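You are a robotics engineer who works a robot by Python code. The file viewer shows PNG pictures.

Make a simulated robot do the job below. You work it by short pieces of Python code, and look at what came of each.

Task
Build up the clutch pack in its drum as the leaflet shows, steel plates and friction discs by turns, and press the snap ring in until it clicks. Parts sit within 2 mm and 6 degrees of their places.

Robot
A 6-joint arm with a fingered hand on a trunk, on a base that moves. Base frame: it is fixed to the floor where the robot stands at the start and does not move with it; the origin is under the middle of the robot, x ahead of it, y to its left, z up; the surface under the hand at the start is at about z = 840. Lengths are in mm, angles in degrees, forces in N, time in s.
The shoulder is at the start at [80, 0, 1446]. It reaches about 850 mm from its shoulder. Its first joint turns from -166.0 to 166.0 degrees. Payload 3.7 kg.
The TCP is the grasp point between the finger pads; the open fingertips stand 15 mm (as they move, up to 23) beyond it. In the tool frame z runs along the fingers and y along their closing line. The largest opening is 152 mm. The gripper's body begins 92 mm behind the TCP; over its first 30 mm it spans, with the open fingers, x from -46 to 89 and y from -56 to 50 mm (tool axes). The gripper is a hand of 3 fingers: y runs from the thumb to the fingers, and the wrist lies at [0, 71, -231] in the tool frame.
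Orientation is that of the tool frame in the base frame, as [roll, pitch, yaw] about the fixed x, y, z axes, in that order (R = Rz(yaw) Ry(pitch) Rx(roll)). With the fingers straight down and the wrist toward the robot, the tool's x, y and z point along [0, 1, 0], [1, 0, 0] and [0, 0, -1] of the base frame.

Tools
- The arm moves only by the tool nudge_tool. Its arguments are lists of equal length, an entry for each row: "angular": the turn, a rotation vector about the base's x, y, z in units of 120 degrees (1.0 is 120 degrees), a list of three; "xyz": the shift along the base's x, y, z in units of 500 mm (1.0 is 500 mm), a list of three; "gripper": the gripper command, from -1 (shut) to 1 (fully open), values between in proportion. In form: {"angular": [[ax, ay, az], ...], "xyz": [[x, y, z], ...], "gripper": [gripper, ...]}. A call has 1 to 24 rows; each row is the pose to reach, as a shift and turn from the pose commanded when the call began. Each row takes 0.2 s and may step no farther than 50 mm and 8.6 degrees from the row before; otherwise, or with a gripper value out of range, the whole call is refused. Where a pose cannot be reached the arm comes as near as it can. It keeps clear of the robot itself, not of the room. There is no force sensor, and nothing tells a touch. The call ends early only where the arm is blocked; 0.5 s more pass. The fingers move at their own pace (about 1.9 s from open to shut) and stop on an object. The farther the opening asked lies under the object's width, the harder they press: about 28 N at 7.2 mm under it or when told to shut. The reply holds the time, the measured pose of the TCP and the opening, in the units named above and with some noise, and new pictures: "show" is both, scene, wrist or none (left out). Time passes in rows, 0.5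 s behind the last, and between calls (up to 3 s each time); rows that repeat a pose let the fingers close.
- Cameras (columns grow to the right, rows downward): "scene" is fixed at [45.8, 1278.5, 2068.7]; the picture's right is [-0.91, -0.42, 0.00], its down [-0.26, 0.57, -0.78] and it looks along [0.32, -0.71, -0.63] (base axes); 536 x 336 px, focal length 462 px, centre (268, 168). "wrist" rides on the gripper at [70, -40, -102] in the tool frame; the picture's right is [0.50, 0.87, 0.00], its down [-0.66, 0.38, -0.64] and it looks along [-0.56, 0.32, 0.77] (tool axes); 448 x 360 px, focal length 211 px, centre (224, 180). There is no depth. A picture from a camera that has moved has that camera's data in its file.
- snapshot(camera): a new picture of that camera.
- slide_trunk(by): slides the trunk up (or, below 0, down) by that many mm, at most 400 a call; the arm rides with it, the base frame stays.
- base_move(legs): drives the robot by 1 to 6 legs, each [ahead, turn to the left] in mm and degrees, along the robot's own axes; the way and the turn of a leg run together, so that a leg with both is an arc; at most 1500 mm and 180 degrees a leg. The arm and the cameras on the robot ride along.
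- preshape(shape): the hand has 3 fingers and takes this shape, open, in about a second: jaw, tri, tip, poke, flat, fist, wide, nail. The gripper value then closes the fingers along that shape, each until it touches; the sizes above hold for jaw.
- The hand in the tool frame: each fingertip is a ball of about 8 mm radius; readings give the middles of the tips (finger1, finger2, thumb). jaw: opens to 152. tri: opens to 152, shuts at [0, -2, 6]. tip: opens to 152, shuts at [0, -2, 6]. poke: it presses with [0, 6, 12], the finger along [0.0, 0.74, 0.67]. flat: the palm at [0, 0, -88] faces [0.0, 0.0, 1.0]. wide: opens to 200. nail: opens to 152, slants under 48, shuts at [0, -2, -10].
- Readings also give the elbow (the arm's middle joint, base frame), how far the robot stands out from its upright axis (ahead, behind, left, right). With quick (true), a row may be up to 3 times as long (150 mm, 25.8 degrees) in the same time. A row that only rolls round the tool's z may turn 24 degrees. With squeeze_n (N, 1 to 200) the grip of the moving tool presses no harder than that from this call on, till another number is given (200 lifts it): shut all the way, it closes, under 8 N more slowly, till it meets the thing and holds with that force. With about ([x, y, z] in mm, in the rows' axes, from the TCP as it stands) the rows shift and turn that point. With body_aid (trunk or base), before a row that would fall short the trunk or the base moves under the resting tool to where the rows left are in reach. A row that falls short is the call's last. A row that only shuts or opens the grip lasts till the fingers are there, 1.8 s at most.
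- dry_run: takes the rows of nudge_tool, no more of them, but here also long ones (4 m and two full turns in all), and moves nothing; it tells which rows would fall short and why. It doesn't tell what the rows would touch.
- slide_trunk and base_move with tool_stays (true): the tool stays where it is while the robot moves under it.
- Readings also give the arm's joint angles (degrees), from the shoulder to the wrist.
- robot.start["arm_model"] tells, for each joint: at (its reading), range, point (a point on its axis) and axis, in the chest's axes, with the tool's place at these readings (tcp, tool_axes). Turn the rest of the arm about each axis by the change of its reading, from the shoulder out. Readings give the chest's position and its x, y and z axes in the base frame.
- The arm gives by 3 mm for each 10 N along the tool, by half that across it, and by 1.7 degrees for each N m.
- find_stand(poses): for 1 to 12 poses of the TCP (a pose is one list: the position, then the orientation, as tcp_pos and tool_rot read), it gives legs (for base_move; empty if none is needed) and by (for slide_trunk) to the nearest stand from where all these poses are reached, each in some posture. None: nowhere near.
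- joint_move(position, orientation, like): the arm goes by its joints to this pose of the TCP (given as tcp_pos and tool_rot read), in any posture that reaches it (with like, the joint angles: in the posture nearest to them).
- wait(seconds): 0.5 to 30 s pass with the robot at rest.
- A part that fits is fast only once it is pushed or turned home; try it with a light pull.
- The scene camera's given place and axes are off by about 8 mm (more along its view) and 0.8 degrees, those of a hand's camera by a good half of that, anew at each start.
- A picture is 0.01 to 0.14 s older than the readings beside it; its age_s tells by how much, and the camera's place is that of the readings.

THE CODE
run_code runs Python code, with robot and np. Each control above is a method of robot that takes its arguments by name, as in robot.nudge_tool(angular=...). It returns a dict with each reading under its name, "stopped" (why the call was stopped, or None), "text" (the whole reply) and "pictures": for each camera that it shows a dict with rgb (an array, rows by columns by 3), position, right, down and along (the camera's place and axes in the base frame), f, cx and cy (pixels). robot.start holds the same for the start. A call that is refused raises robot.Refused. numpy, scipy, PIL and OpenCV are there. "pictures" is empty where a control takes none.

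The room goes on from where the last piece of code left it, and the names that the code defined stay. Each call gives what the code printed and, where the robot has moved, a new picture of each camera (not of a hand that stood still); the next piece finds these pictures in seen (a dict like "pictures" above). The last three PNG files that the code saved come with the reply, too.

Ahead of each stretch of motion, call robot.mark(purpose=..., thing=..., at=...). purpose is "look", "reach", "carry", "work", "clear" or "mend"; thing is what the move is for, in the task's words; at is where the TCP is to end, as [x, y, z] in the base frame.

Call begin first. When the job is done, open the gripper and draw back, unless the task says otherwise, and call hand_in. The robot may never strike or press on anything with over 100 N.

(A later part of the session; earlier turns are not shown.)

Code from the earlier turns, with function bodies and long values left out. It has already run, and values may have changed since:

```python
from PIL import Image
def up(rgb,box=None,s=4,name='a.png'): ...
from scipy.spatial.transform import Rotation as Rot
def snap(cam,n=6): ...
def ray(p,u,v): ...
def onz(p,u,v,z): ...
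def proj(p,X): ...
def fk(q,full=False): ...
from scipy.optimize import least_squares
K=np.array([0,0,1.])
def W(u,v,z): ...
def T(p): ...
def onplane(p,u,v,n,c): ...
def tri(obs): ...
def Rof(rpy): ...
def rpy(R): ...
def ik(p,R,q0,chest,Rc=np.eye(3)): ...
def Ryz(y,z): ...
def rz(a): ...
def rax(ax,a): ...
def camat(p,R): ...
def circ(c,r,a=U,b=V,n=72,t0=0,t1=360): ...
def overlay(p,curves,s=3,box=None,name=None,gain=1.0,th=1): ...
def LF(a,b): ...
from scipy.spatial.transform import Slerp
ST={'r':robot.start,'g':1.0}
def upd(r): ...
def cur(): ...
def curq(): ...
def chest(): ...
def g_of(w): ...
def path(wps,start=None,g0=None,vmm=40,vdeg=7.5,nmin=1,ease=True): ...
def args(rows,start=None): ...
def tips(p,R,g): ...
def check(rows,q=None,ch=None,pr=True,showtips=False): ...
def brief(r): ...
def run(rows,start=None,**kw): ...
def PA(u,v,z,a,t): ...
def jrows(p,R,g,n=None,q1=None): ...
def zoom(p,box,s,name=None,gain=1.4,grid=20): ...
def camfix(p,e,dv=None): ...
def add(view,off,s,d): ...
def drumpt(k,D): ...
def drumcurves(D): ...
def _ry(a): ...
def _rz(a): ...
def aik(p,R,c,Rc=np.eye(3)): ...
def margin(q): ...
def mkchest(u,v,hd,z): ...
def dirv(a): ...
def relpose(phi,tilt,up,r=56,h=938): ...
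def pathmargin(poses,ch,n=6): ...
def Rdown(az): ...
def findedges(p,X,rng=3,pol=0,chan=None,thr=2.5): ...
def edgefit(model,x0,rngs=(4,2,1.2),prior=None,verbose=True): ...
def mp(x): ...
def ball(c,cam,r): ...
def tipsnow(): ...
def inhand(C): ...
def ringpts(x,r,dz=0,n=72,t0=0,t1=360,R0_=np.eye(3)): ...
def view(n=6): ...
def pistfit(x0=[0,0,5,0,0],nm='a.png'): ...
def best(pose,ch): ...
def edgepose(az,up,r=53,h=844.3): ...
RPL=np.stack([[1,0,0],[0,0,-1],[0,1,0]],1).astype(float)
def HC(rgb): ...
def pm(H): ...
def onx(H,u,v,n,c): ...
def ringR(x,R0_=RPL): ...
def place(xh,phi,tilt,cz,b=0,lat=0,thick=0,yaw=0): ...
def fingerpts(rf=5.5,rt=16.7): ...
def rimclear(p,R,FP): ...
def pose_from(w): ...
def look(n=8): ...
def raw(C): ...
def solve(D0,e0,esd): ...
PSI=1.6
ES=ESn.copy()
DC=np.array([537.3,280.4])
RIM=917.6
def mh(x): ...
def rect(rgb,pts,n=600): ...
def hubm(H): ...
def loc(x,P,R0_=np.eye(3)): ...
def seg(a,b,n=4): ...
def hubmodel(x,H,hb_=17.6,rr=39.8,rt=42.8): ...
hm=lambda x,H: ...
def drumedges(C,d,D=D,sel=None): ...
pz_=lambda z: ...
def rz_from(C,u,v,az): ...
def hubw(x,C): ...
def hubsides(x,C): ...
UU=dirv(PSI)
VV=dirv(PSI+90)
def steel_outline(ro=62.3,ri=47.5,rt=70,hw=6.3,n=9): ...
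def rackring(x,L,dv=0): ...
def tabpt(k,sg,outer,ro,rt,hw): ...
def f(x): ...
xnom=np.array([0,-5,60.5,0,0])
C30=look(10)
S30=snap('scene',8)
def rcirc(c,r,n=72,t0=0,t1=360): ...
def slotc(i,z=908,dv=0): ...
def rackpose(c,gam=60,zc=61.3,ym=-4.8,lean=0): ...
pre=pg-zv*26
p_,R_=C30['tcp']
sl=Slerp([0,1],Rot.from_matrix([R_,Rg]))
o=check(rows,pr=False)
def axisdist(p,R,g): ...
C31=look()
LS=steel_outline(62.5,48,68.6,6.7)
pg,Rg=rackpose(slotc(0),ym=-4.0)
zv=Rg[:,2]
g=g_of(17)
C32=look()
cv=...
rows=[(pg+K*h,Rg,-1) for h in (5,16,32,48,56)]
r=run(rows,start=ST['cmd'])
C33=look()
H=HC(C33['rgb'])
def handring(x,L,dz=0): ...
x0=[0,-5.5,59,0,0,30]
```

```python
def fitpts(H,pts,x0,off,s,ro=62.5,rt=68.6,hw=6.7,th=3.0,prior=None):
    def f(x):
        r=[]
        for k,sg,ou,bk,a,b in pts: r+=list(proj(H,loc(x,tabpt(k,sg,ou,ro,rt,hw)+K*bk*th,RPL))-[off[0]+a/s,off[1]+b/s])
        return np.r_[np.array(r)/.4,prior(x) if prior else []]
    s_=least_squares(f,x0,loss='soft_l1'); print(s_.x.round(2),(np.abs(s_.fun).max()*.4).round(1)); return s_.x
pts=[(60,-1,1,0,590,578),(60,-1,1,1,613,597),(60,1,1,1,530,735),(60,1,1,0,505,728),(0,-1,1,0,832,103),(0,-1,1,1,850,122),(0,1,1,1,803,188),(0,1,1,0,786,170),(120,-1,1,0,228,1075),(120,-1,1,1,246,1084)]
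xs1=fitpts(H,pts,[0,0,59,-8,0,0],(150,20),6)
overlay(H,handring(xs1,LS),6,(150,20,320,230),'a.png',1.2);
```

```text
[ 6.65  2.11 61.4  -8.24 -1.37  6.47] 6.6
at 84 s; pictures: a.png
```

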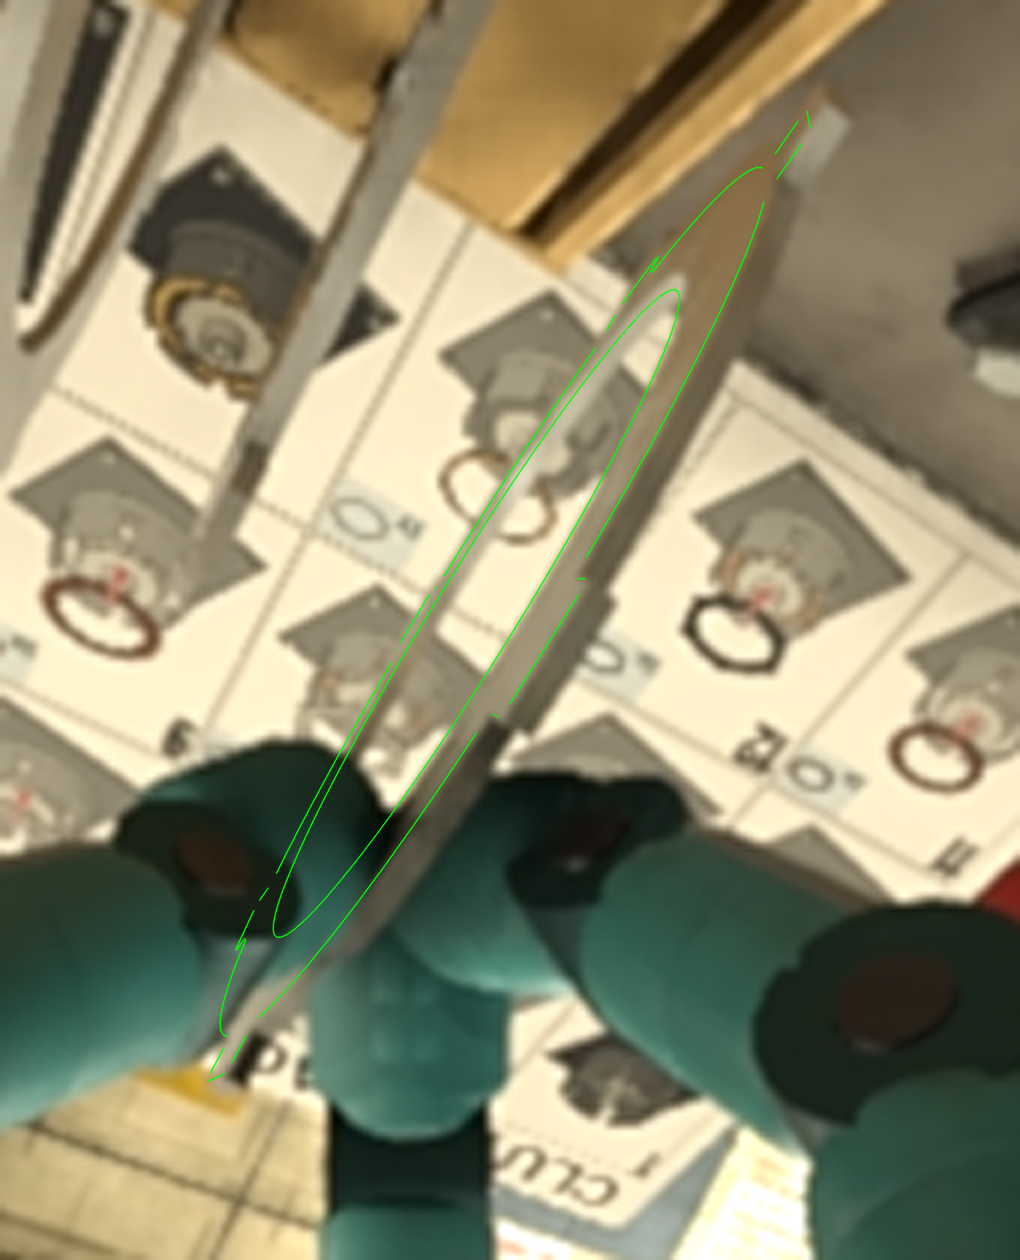

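```python
INRACK=set(range(1,9))
def obstacle_clear(P,skip=()):
    """least distance of points (base frame) from rack rings, rack box, drum; rough"""
    d={}
    X=P-slotc(0); a=X@UU; b=X@VV; z=P[:,2]
    dm=1e9
    for i in list(INRACK-set(skip))+([9.95] if BLACK else []):
        ro=69 if (i<4 or i>9) else 63
        dm=min(dm,np.hypot(np.maximum(np.hypot(a,z-908)-ro,0),np.maximum(np.abs(b+30*i)-2,0)).min())
    d['rings']=dm
    d['box']=np.linalg.norm(np.stack([np.maximum(np.abs(a)-78,0),np.maximum(np.abs(b+120)-132,0),np.maximum(z-884,0)],1),axis=1).min()
    rr=np.linalg.norm((P-W(DC[0],DC[1],0))[:,:2],axis=1)
    d['drum']=min(np.hypot(np.maximum(rr-70.3,0),np.maximum(z-RIM,0)).min(),np.hypot(np.maximum(rr-18,0),np.maximum(z-928.5,0)).min())
    return d
BLACK=True
def pathreport(rows,x=None,ro=68.6,rf=4,rt=11):
    o=check(rows,pr=False); FP=fingerpts(rf,rt)
    for (p,R,g),(q,e) in zip(rows,o):
        s=''
        if x is not None: s=' ring '+str({k:round(v) for k,v in obstacle_clear(p+ringpts(x,ro,1.5,R0_=RPL)@R.T).items()})
        print(T(p).round(0),q.round(0),round(e,1),s,'fingers',{k:round(v) for k,v in obstacle_clear(p+FP@R.T).items()})
def place(xh,phi,tilt,cz,b=0,lat=0,thick=3.,yaw=0,roll=0):
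    """tool pose that puts the held ring's mid-plane centre over the drum; ring local y toward azimuth phi, local z down"""
    d=-dirv(phi); t=np.radians(tilt); far=d*np.cos(t)-K*np.sin(t); dn=-K*np.cos(t)-d*np.sin(t)
    Rw=rax(far,roll)@np.stack([np.cross(-far,dn),-far,dn],1)
    Rr=ringR(xh); R=Rw@rz(yaw)@Rr.T; cen=np.array(xh[:3])+Rr[:,2]*thick/2
    return W(DC[0],DC[1],cz)+d*b+np.cross(K,d)*lat-R@cen,R
xs1=np.array([7,2,58.5,-8.3,-1.4,7.])
for t_ in (18,20,22):
    p,R=place(xs1,180+PSI,t_,921.5,1.5); print(t_,T(p).round(1),round(rimclear(p,R,fingerpts(4,11)),1))
pf,Rf=place(xs1,180+PSI,20,924,1.5)
p_,R_=ST['cmd']; sl=Slerp([0,1],Rot.from_matrix([R_,Rf]))
rows=path([(W(497,160,1003),sl(.3).as_matrix(),-1),(W(485,245,990),sl(.8).as_matrix(),-1),(pf+K*26,Rf,-1)],start=ST['cmd'],vmm=30,vdeg=7)
pathreport(rows,xs1)
```

```text
18 [481.5 278.6 934.8] -6.0
20 [482.  278.6 936.8] -3.8
22 [482.6 278.6 938.7] -1.6
[499. 111. 997.] [ 59.   0. 113. -59. -73. -56.] 0.0  ring {'rings': 36, 'box': 11, 'drum': 92} fingers {'rings': 31, 'box': 87, 'drum': 105}
[ 499.  126. 1000.] [ 56.  -0. 111. -66. -70. -56.] 0.0  ring {'rings': 44, 'box': 18, 'drum': 85} fingers {'rings': 44, 'box': 90, 'drum': 97}
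[ 498.  141. 1002.] [ 53.  -1. 109. -72. -68. -55.] 0.0  ring {'rings': 50, 'box': 25, 'drum': 77} fingers {'rings': 56, 'box': 94, 'drum': 89}
[ 497.  155. 1003.] [ 50.  -1. 107. -78. -65. -54.] 0.0  ring {'rings': 57, 'box': 32, 'drum': 68} fingers {'rings': 69, 'box': 98, 'drum': 81}
[ 496.  169. 1003.] [ 48.  -2. 105. -85. -63. -53.] 0.0  ring {'rings': 62, 'box': 39, 'drum': 59} fingers {'rings': 83, 'box': 102, 'drum': 75}
[ 494.  183. 1002.] [ 46.  -2. 102. -91. -60. -52.] 0.0  ring {'rings': 68, 'box': 46, 'drum': 51} fingers {'rings': 96, 'box': 106, 'drum': 69}
[ 492.  196. 1001.] [ 45.  -2. 100. -98. -58. -50.] 0.0  ring {'rings': 75, 'box': 54, 'drum': 43} fingers {'rings': 110, 'box': 110, 'drum': 63}
[490. 208. 999.] [  44.   -3.   97. -105.  -56.  -49.] 0.0  ring {'rings': 82, 'box': 63, 'drum': 36} fingers {'rings': 121, 'box': 114, 'drum': 58}
[488. 221. 996.] [  43.   -3.   95. -112.  -54.  -47.] 0.0  ring {'rings': 90, 'box': 72, 'drum': 30} fingers {'rings': 128, 'box': 118, 'drum': 53}
[486. 234. 993.] [  42.   -3.   92. -119.  -51.  -45.] 0.0  ring {'rings': 99, 'box': 83, 'drum': 26} fingers {'rings': 135, 'box': 123, 'drum': 49}
[485. 247. 990.] [  42.   -3.   89. -126.  -50.  -44.] 0.0  ring {'rings': 110, 'box': 94, 'drum': 23} fingers {'rings': 142, 'box': 128, 'drum': 45}
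[484. 259. 982.] [  42.   -2.   86. -135.  -48.  -41.] 0.0  ring {'rings': 121, 'box': 104, 'drum': 19} fingers {'rings': 150, 'box': 131, 'drum': 39}
[483. 272. 971.] [  43.   -2.   82. -143.  -48.  -37.] 0.0  ring {'rings': 134, 'box': 114, 'drum': 13} fingers {'rings': 157, 'box': 134, 'drum': 29}
[482. 279. 965.] [  43.   -1.   79. -148.  -48.  -36.] 0.0  ring {'rings': 141, 'box': 119, 'drum': 9} fingers {'rings': 161, 'box': 136, 'drum': 24}
at 84 s; pictures: none, as the robot has not moved
```

```python
pf,Rf=place(xs1,180+PSI,23,924,2)
p_,R_=ST['cmd']; sl=Slerp([0,1],Rot.from_matrix([R_,Rf]))
rows=path([(W(497,160,1003),sl(.3).as_matrix(),-1),(W(485,245,992),sl(.8).as_matrix(),-1),(pf+K*24,Rf,-1)],start=ST['cmd'],vmm=30,vdeg=7)
print(robot.dry_run(**args(rows,ST['cmd']))['text'])
r=run(rows,start=ST['cmd']); print(r['fingertips'])
C34=look(); H=HC(C34['rgb']); S34=camfix(snap('scene',10),ES); print(T(C34['tcp'][0]),T(ST['cmd'][0]))
def drumfit(C,sel=None):
    return edgefit(lambda d:drumedges(C,d,sel=sel),[0,0,0],rngs=(2.5,1.5,1),prior=lambda d:d/1.0,verbose=False)
p,R=C34['tcp']
overlay(C34,[(p+l@R.T,(0,200,255)) for l in handring(xs1,LS)]+[m[1] for m in drumedges(C34,[0,0,0])],5,(140,0,390,250),'a.png',1.3)
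overlay(S34,[(p+l@R.T,(0,200,255)) for l in handring(xs1,LS)],16,(240,150,305,210),'b.png',1.3);
```

```text
every row is in reach
fingertips at the last pose, as now bent (base frame): [[558.0, 67.0, 964.0], [558.0, 74.0, 964.0], [564.0, 70.0, 976.0]]
t 87.1 stopped None uvz [487.2 276.8 967.4] rot [-104.2, 0.9, -103.8] w 1.7 q [43.4, -1.5, 0.0, 82.4, -144.5, -43.3, -38.7] chest [3.4, 5.1, 1372.5]
[[4.0, 2.0, 3.2], [-3.3, 1.4, 3.1], [-0.2, -11.1, 6.8]]
[487.64406598 276.84826226 967.12465031] [483.41448293 278.66457834 966.20494201]
at 87 s; pictures: scene, wrist, a.png, b.png
```

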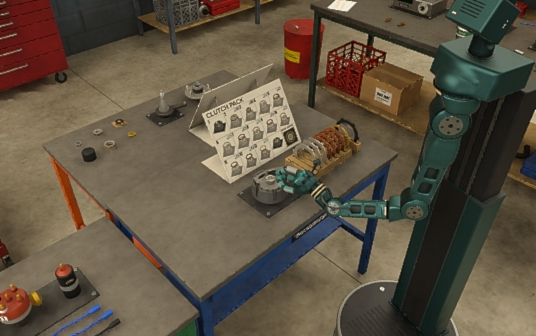

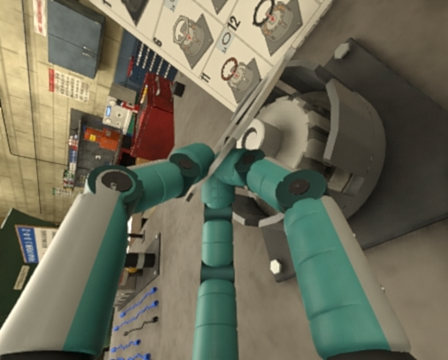

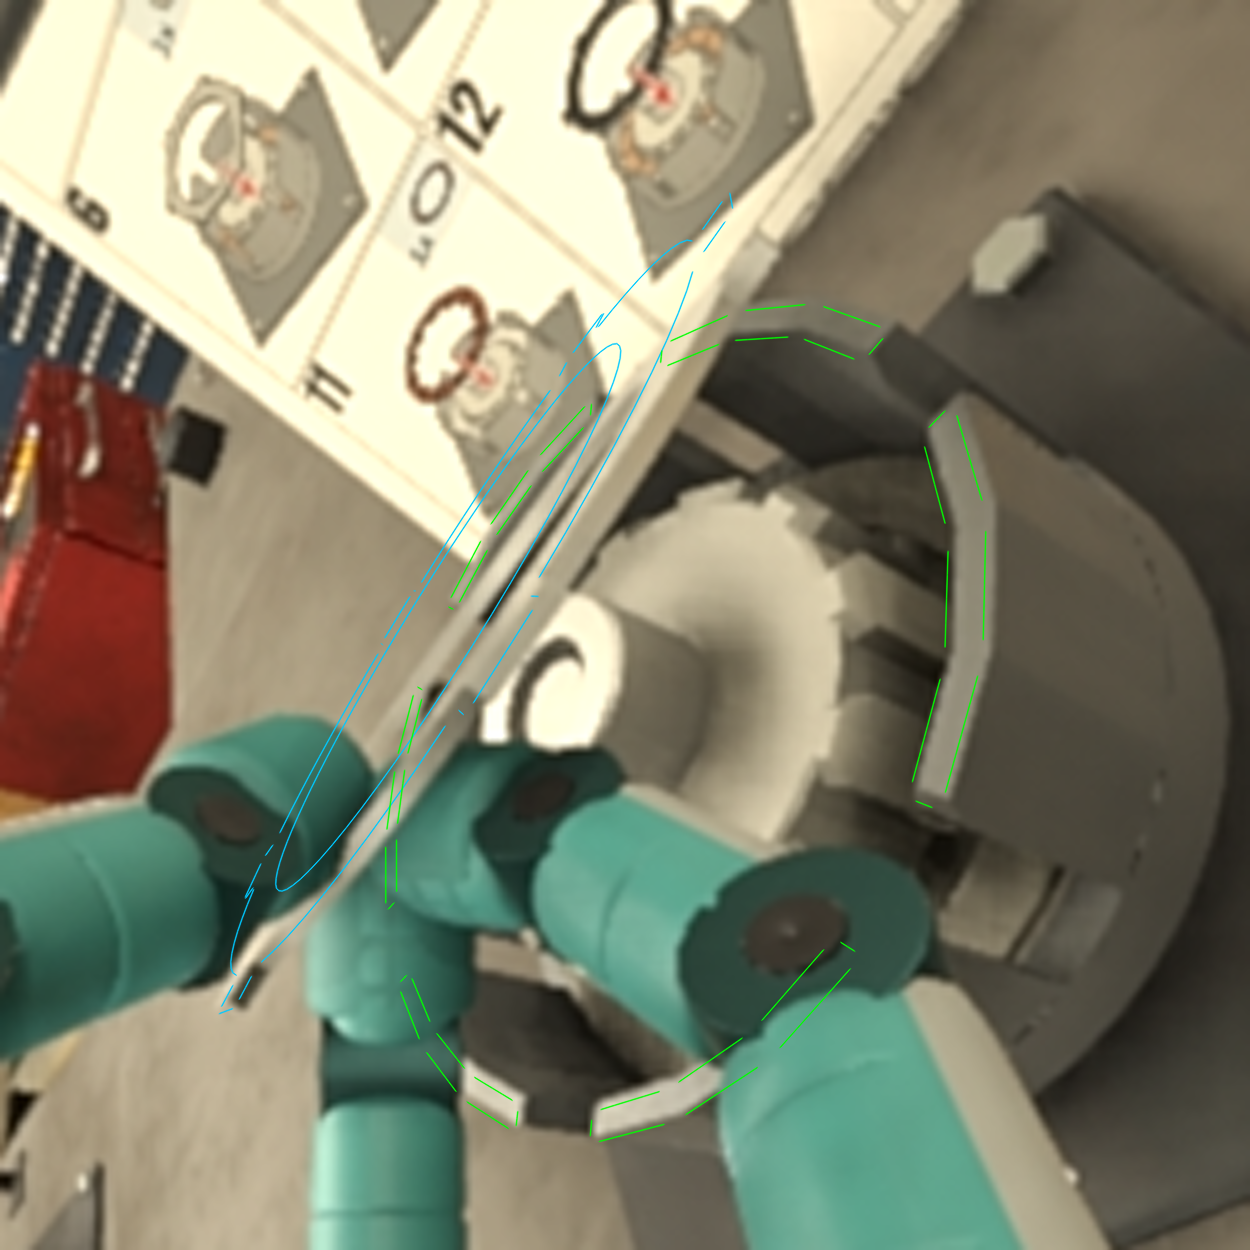

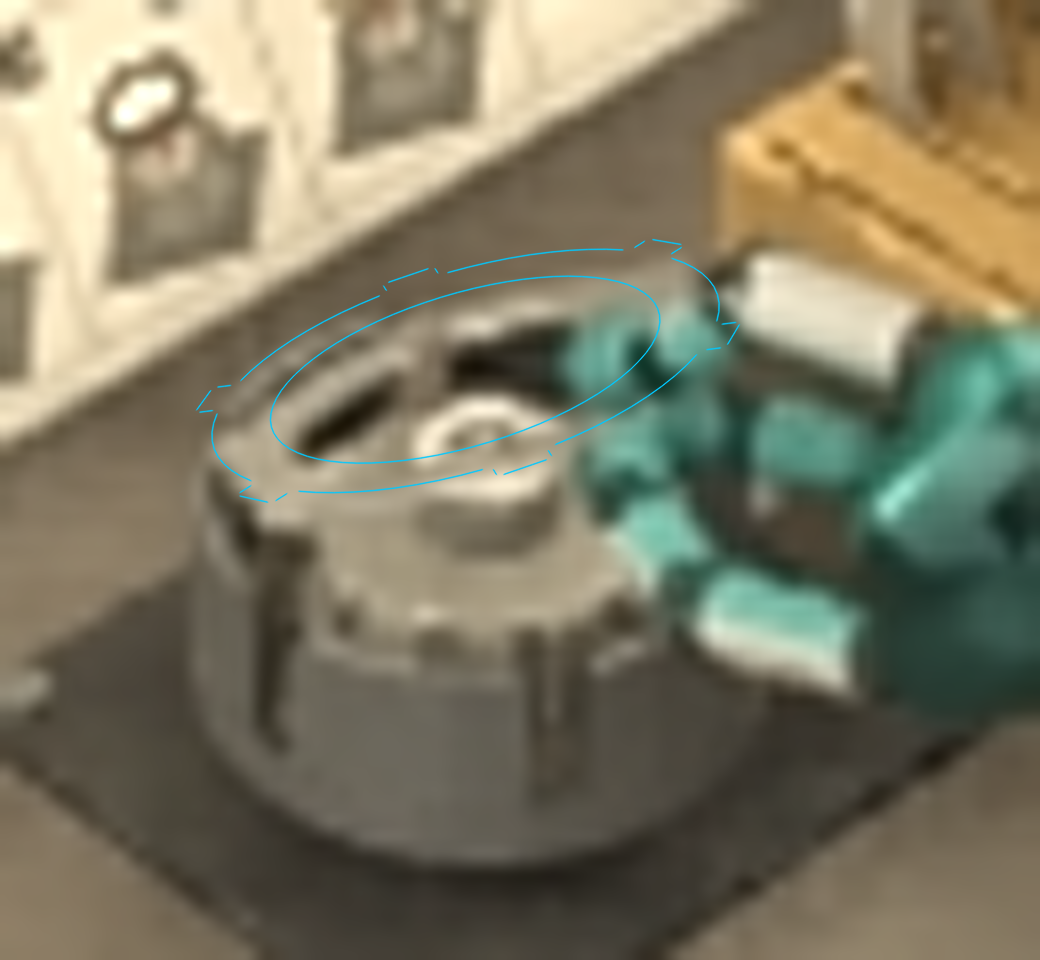

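```python
zoom(C34,(175,30,315,210),8,'a.png',1.2,0)
S34=camfix(snap('scene',30),ES)
d=np.clip(128+2.0*(S34['rgb']-S30['rgb']),0,255)
a=zoom(S34,(245,155,300,200),16,None,1.4,0); b=zoom(dict(S34,rgb=d),(245,155,300,200),16,None,1,0)
Image.fromarray(np.hstack([a,b])).save('b.png')
```

```text
at 87 s; pictures: a.png, b.png
```

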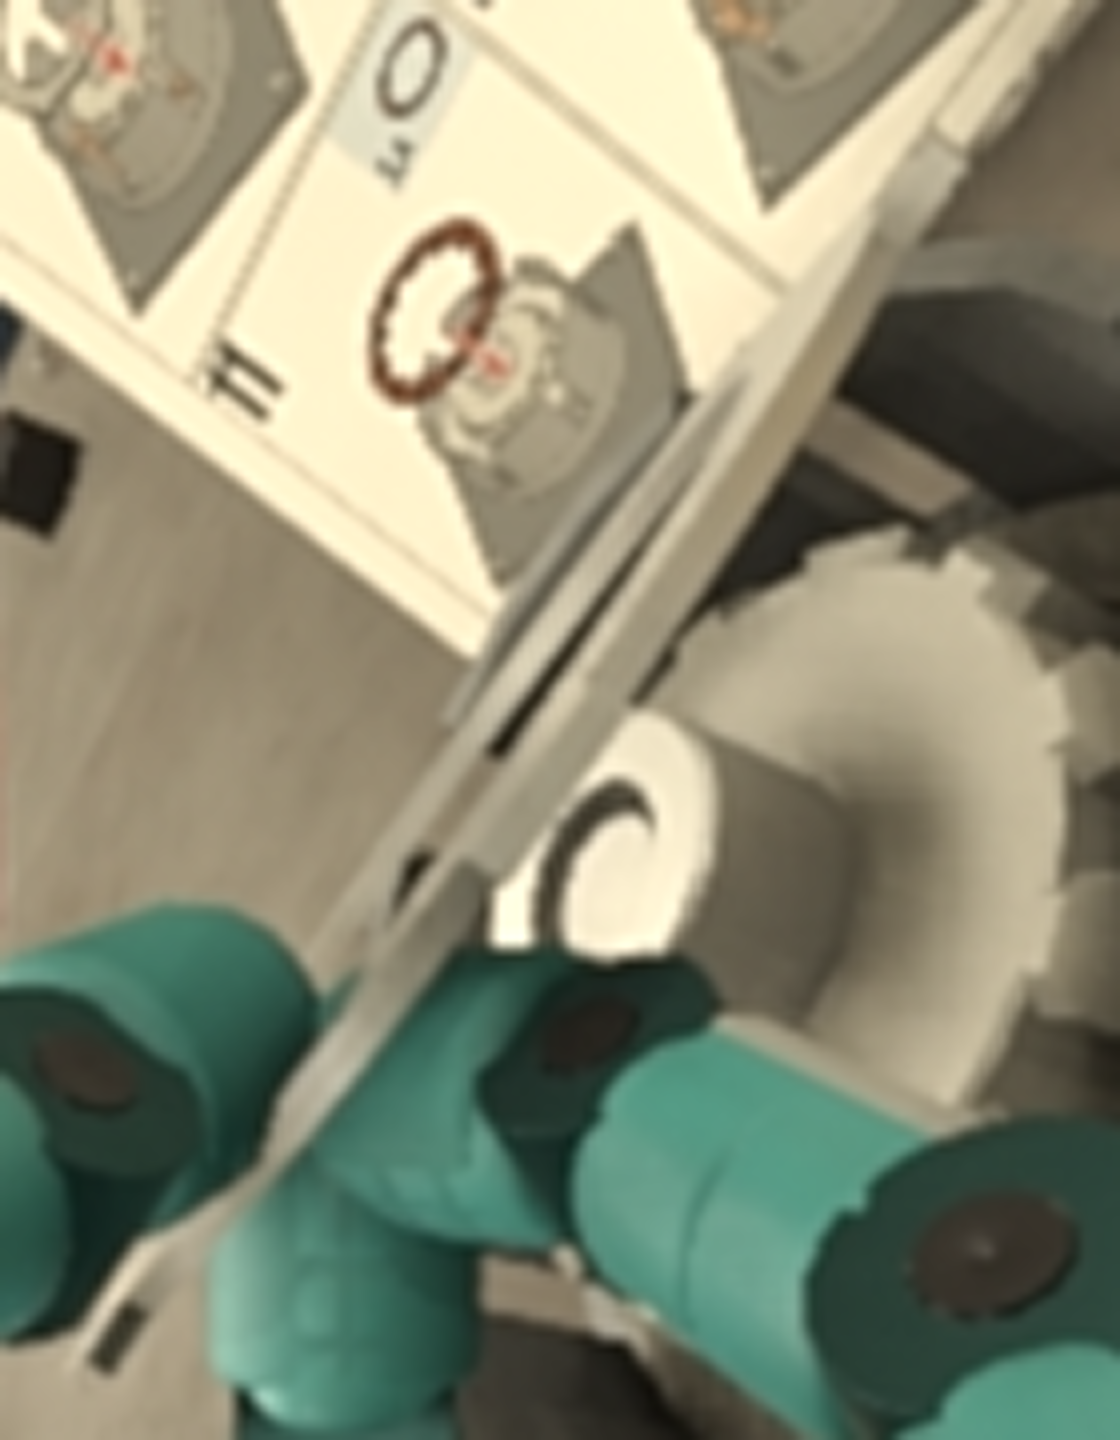

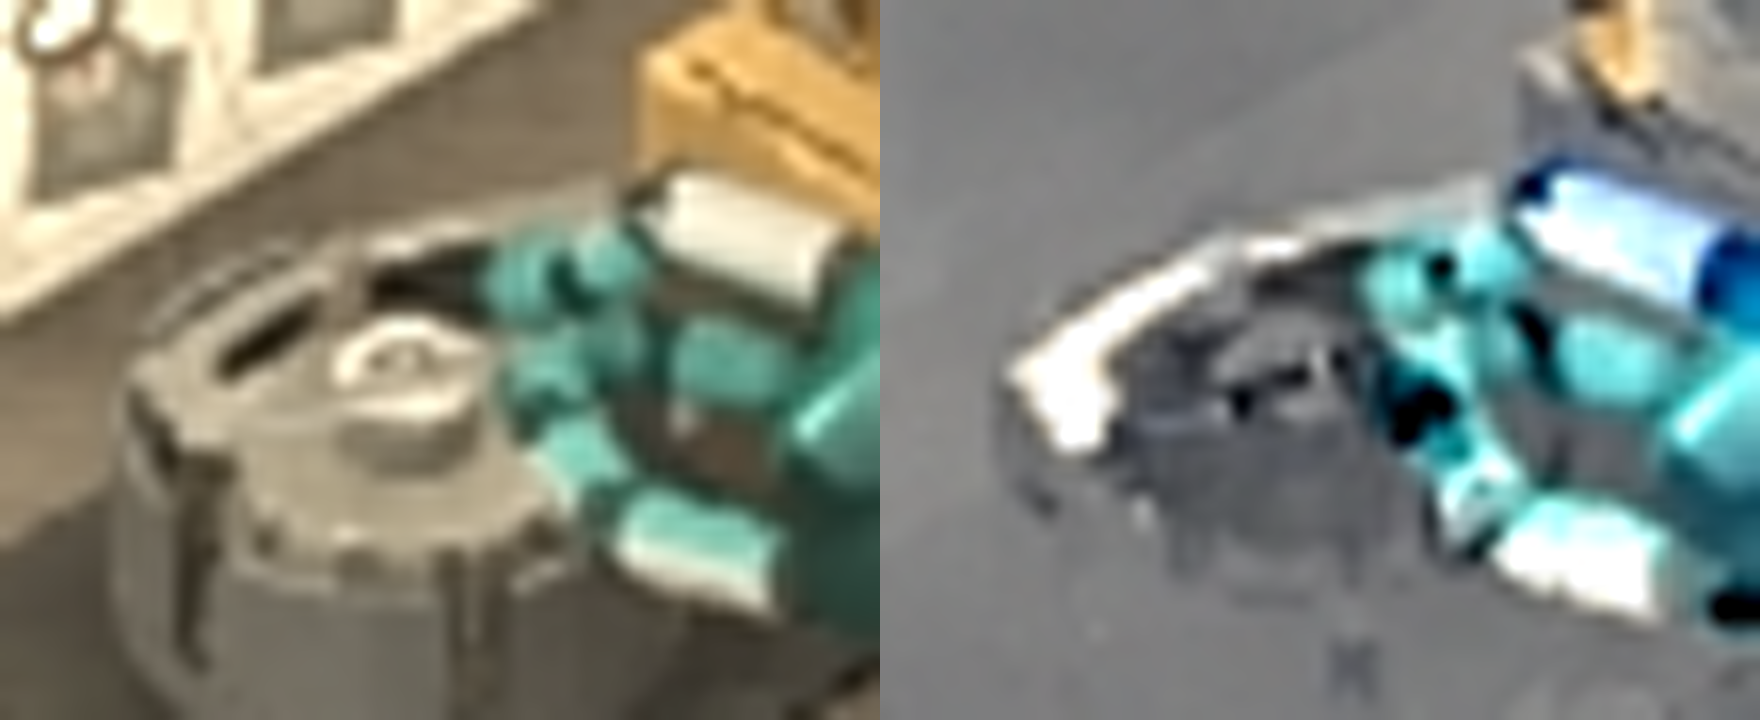

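```python
PINCH=np.array([0,-4.5,4.5])
def pinchprior(rp,sd=1.):
    def f(x):
        l=ringR(x).T@(PINCH-x[:3]); return [(np.hypot(l[0],l[1])-rp)/sd,(l[2]-1.5)/1.]
    return f
def fitpts(H,pts,x0,off,s,ro=62.5,rt=68.6,hw=6.7,th=3.0,prior=None):
    def f(x):
        r=[]
        for k,sg,ou,bk,a,b in pts: r+=list(proj(H,loc(x,tabpt(k,sg,ou,ro,rt,hw)+K*bk*th,RPL))-[off[0]+a/s,off[1]+b/s])
        return np.r_[np.array(r)/.4,prior(x) if prior else []]
    s_=least_squares(f,x0,loss='soft_l1'); print(s_.x.round(2),'sd',np.sqrt(np.diag(np.linalg.inv(s_.jac.T@s_.jac))).round(2),'\n',(s_.fun*.4).round(1)); return s_.x
pts=[(0,-1,1,0,933,128),(0,-1,1,1,970,155),(0,1,1,0,873,205),(0,1,1,1,905,240),(60,-1,1,0,585,680),(60,-1,1,1,625,705),(60,1,1,0,463,858),(60,1,1,1,495,880),(120,-1,1,0,88,1360),(120,-1,1,1,110,1375),(120,-1,0,0,125,1302),(120,-1,0,1,147,1315)]
xs2=fitpts(H,pts,[7,6,58,-14,0,7],(175,30),8,prior=pinchprior(55))
overlay(H,handring(xs2,LS),8,(175,30,315,210),'a.png',1.2)
p,R=C34['tcp']; dd=drumfit(C34,sel=(150,210,90)); print(dd)
cvs=[(p-W(*dd)+l@R.T,(255,0,0)) for l in handring(xs2,LS)]
a=overlay(S34,cvs+[m[1] for m in drumedges(C34,[0,0,0])],16,(245,155,300,200),None,1.4); b=overlay(dict(S34,rgb=d),cvs,16,(245,155,300,200))
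Image.fromarray(np.hstack([a,b])).save('b.png')
def ringstate(x,p,R,thick=3.):
    Rr=R@ringR(x); c=T(p+R@np.array(x[:3])+Rr[:,2]*thick/2); n=T(-Rr[:,2]); y=T(Rr[:,1])
    print('centre',(c-[DC[0],DC[1],0]).round(1),'tilt',np.degrees(np.arccos(n[2])).round(1),'toward',np.degrees(np.arctan2(n[1],n[0])).round(1),'y az',(np.degrees(np.arctan2(y[1],y[0]))%360).round(1))
ringstate(xs2,p-W(*dd),R)
```

```text
[  4.53   7.83  58.76 -15.05  -1.92   3.88] sd [0.97 1.1  0.68 1.01 0.25 0.6 ] 
 [-1.   2.2 -2.   1.9  6.3 -5.7  6.2 -6.8  0.1 -0.4 -0.1  0.1 -0.7  0.
  0.2  0.8 -0.8 -0.1  0.3  0.5 -0.1 -0.8  0.9  0.   0.3  0.3]
[ 0.74468095 -1.34211154 -0.24576561]
centre [  3.9   1.7 944. ] tilt 29.4 toward 2.0 y az 184.8
at 87 s; pictures: a.png, b.png
```

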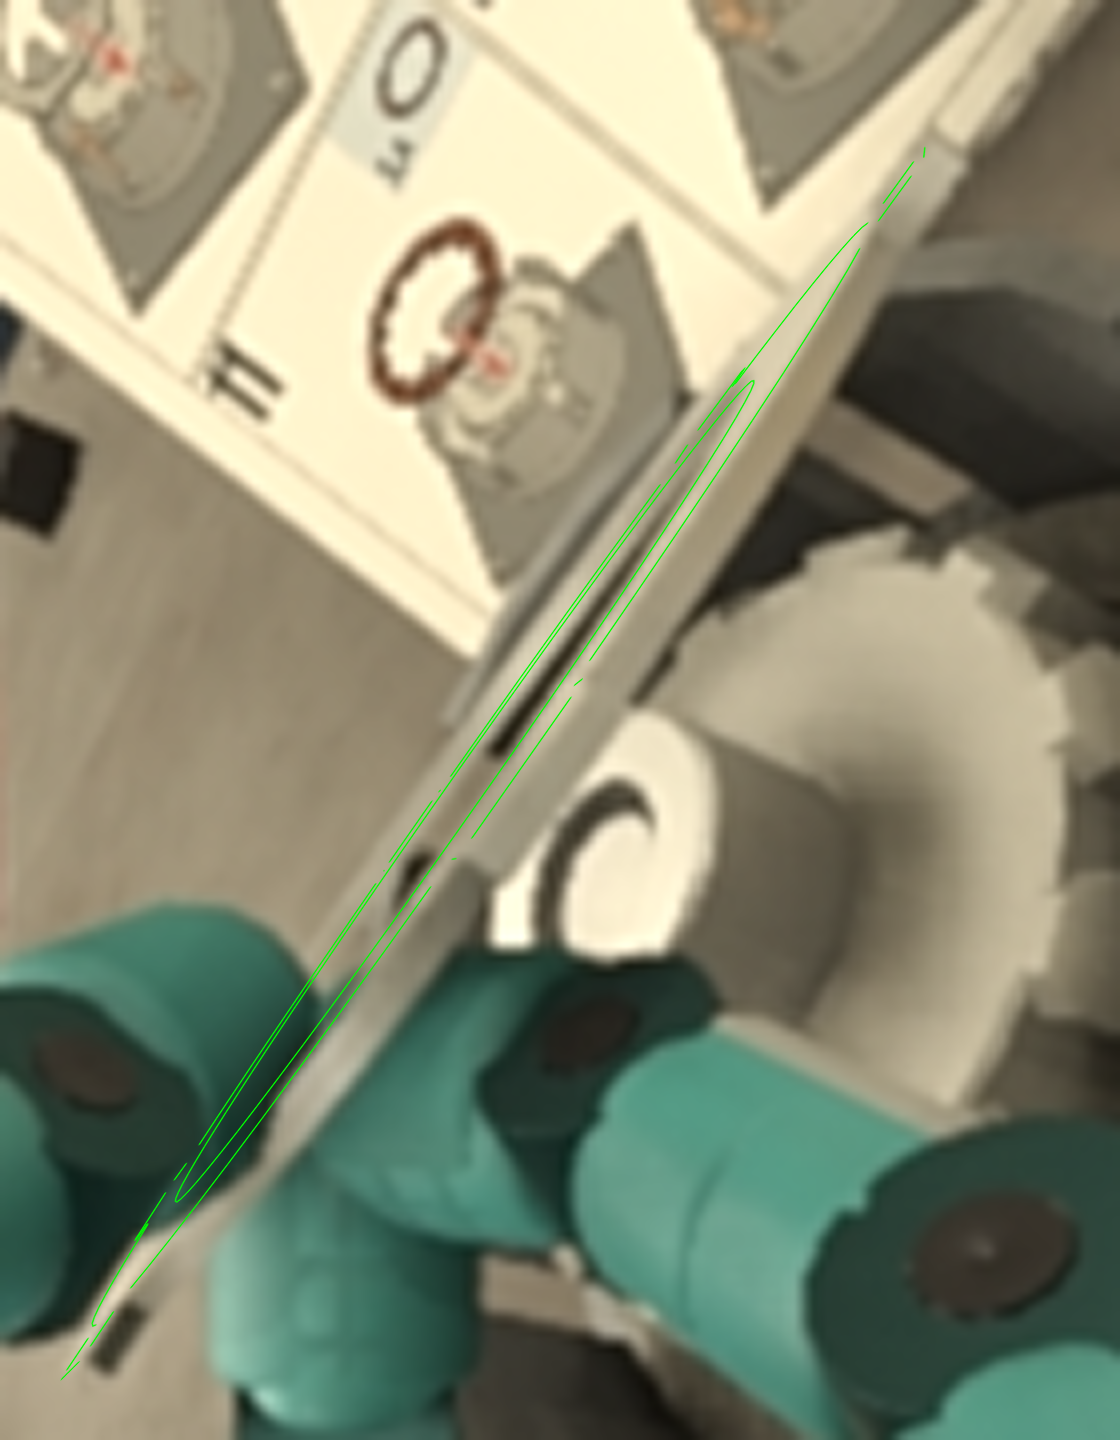

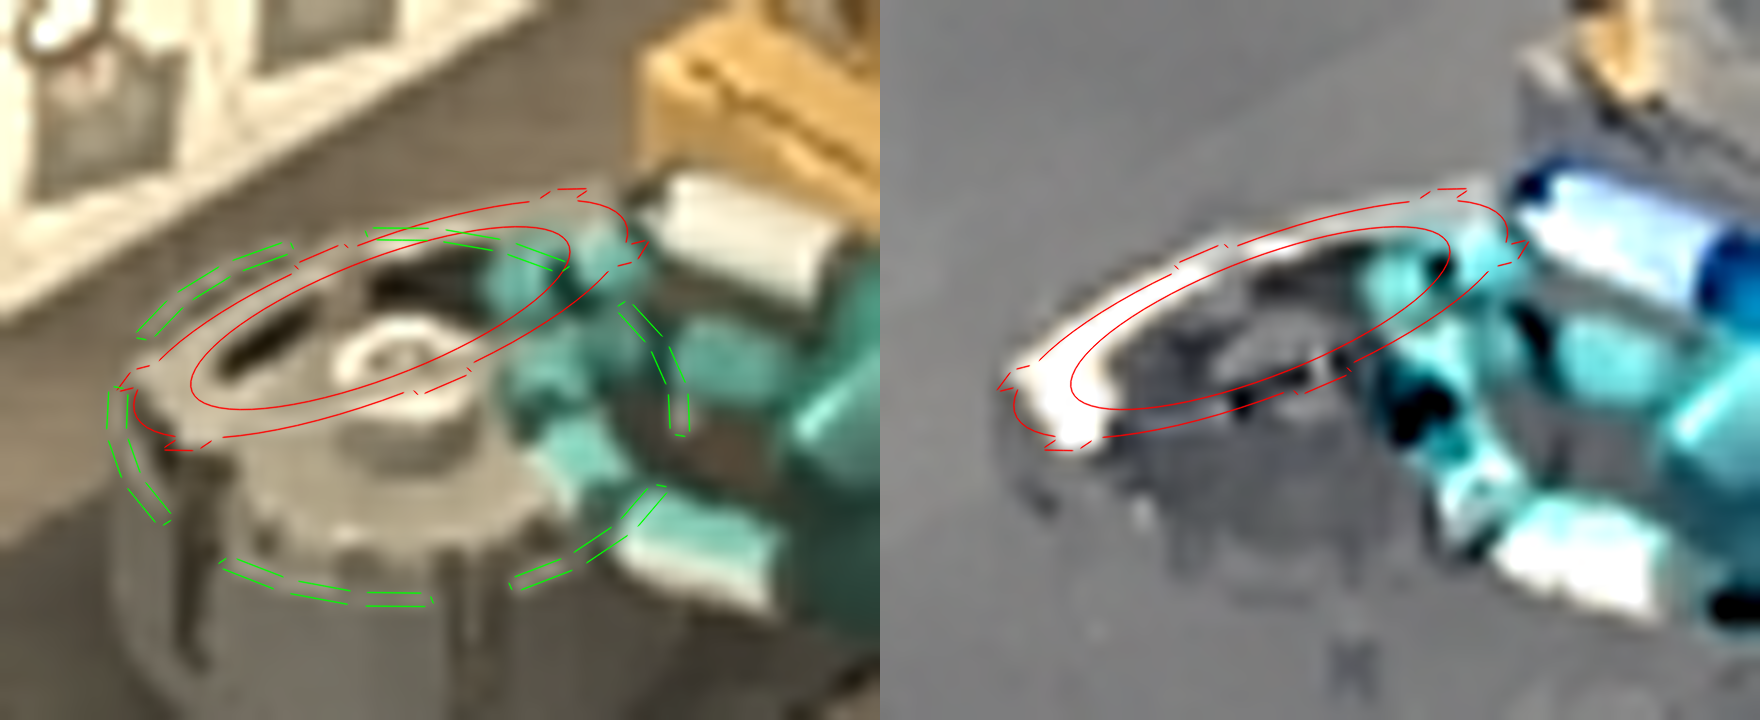

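```python
pts=[(0,1,1,0,933,128),(0,1,1,1,970,155),(0,1,0,0,873,208),(0,1,0,1,905,240),(60,-1,1,0,585,680),(60,-1,1,1,625,705),(60,1,1,0,463,858),(60,1,1,1,495,880),(120,-1,1,0,88,1360),(120,-1,1,1,110,1375),(120,-1,0,0,125,1302),(120,-1,0,1,147,1315)]
xs2=fitpts(H,pts,xs2,(175,30),8,prior=pinchprior(55))
ringstate(xs2,p-W(*dd),R)
pts1=[(60,-1,1,0,590,578),(60,-1,1,1,613,597),(60,1,1,1,530,735),(60,1,1,0,505,728),(0,1,1,0,832,103),(0,1,1,1,850,122),(0,1,0,1,803,188),(0,1,0,0,786,170),(120,-1,1,0,228,1075),(120,-1,1,1,246,1084),(120,-1,0,0,250,1035),(120,-1,0,1,267,1042)]
xs1=fitpts(HC(C33['rgb']),pts1,xs1,(150,20),6,prior=pinchprior(55))
overlay(H,handring(xs2,LS),8,(175,30,315,210),'a.png',1.2)
for t_,cz in ((26,920.5),(26,923),(28,921),(30,920)):
    p2,R2=place(xs2,180+PSI,t_,cz,3.7); print(t_,cz,T(p2).round(1),round(rimclear(p2,R2,fingerpts(4,11)),1),best((p2,R2),chest()))
```

```text
[  6.66   6.82  57.41 -14.5   -1.64   5.1 ] sd [0.14 0.33 0.31 0.3  0.21 0.21] 
 [ 0.3 -0.1 -0.3 -0.   0.   0.7 -0.1 -0.1  0.1 -0.8  0.1 -0.2 -0.9  0.3
  0.1  1.1 -0.8 -0.1  0.3  0.5 -0.1 -0.9  0.9 -0.1 -0.2  0.4]
centre [ 3.200e+00 -6.000e-01  9.453e+02] tilt 28.8 toward 2.2 y az 183.4
[ 9.44  1.15 58.36 -8.2  -1.13  7.82] sd [0.17 0.37 0.41 0.37 0.23 0.23] 
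 [ 0.1 -0.2  1.4  0.2 -0.1  1.3 -1.1 -0.8 -0.6 -0.2  0.5  0.1  0.3  0.3
 -0.9 -0.  -0.8  0.3  0.2  0.9  0.  -1.6  1.1 -0.6 -0.   0.3]
26 920.5 [486.4 280.5 940. ] -0.9 (16, [42, 2, 70, -148, -55, -34])
26 923 [486.4 280.5 942.5] 1.6 (16, [42, 2, 70, -148, -54, -35])
28 921 [487.1 280.5 942.4] 1.9 (18, [42, 1, 73, -146, -51, -37])
30 920 [487.8 280.5 943.2] 3.3 (21, [42, 1, 76, -143, -48, -40])
at 87 s; pictures: a.png
```

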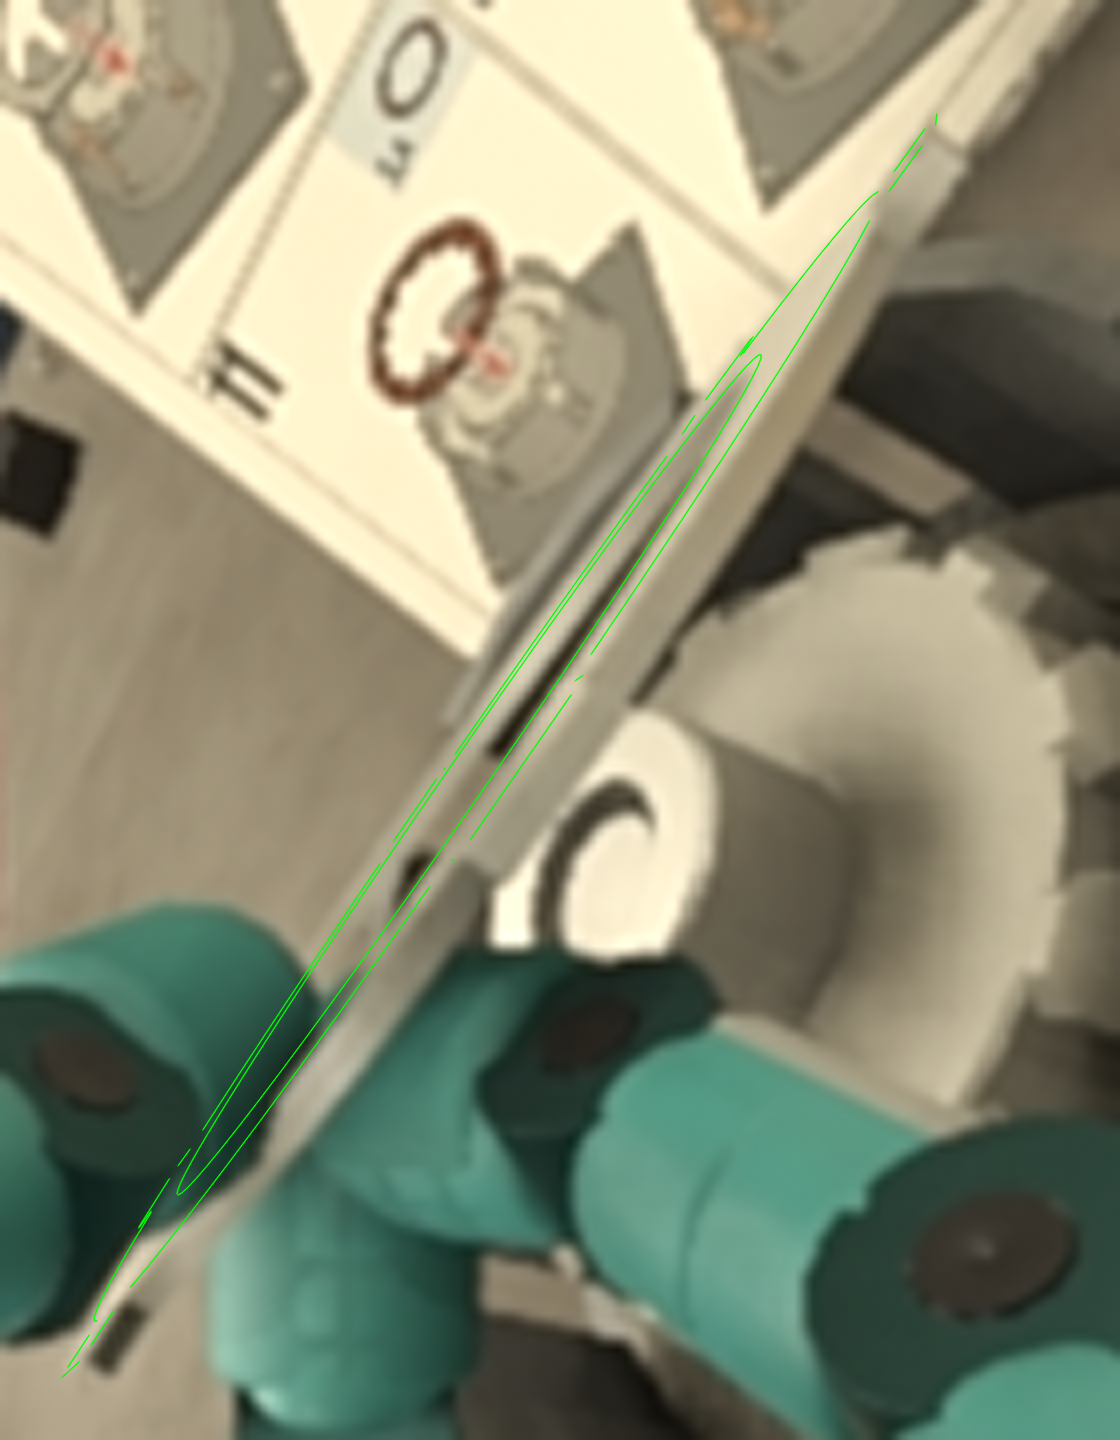

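```python
pf,Rf=place(xs2,180+PSI,27,922,3.8)
st=(C34['tcp'][0]-W(*dd),C34['tcp'][1])
rows=[(pf+K*h,Rf,-1) for h in (22,15,8,3,0)]
r=run(rows,start=st); print(r['fingertips'])
C35=look(); H=HC(C35['rgb']); dd=drumfit(C35,sel=(150,210,90)); print(dd,T(C35['tcp'][0])-dd,T(pf))
p,R=C35['tcp']; ringstate(xs2,p-W(*dd),R)
overlay(C35,[(p+l@R.T,(0,200,255)) for l in handring(xs2,LS)]+[m[1] for m in drumedges(C35,dd)],6,(170,10,370,230),'a.png',1.3)
S35=camfix(snap('scene',20),ES); zoom(S35,(245,155,300,205),18,'b.png',1.4,0);
```

```text
t 88.6 stopped None uvz [486.  278.8 943. ] rot [-102.4, 0.0, -104.9] w 1.7 q [42.2, 1.2, 0.0, 72.0, -147.8, -52.3, -35.1] chest [3.2, 5.3, 1372.5]
[[4.0, 2.0, 3.2], [-3.3, 1.4, 3.1], [-0.2, -11.1, 6.8]]
[ 0.03127869 -1.19532063 -0.77113948] [485.78863083 280.23281797 942.81689463] [486.80648631 280.48428885 942.41934732]
centre [2.800e+00 1.000e-01 9.225e+02] tilt 26.9 toward 2.3 y az 181.9
at 89 s; pictures: scene, wrist, a.png, b.png
```

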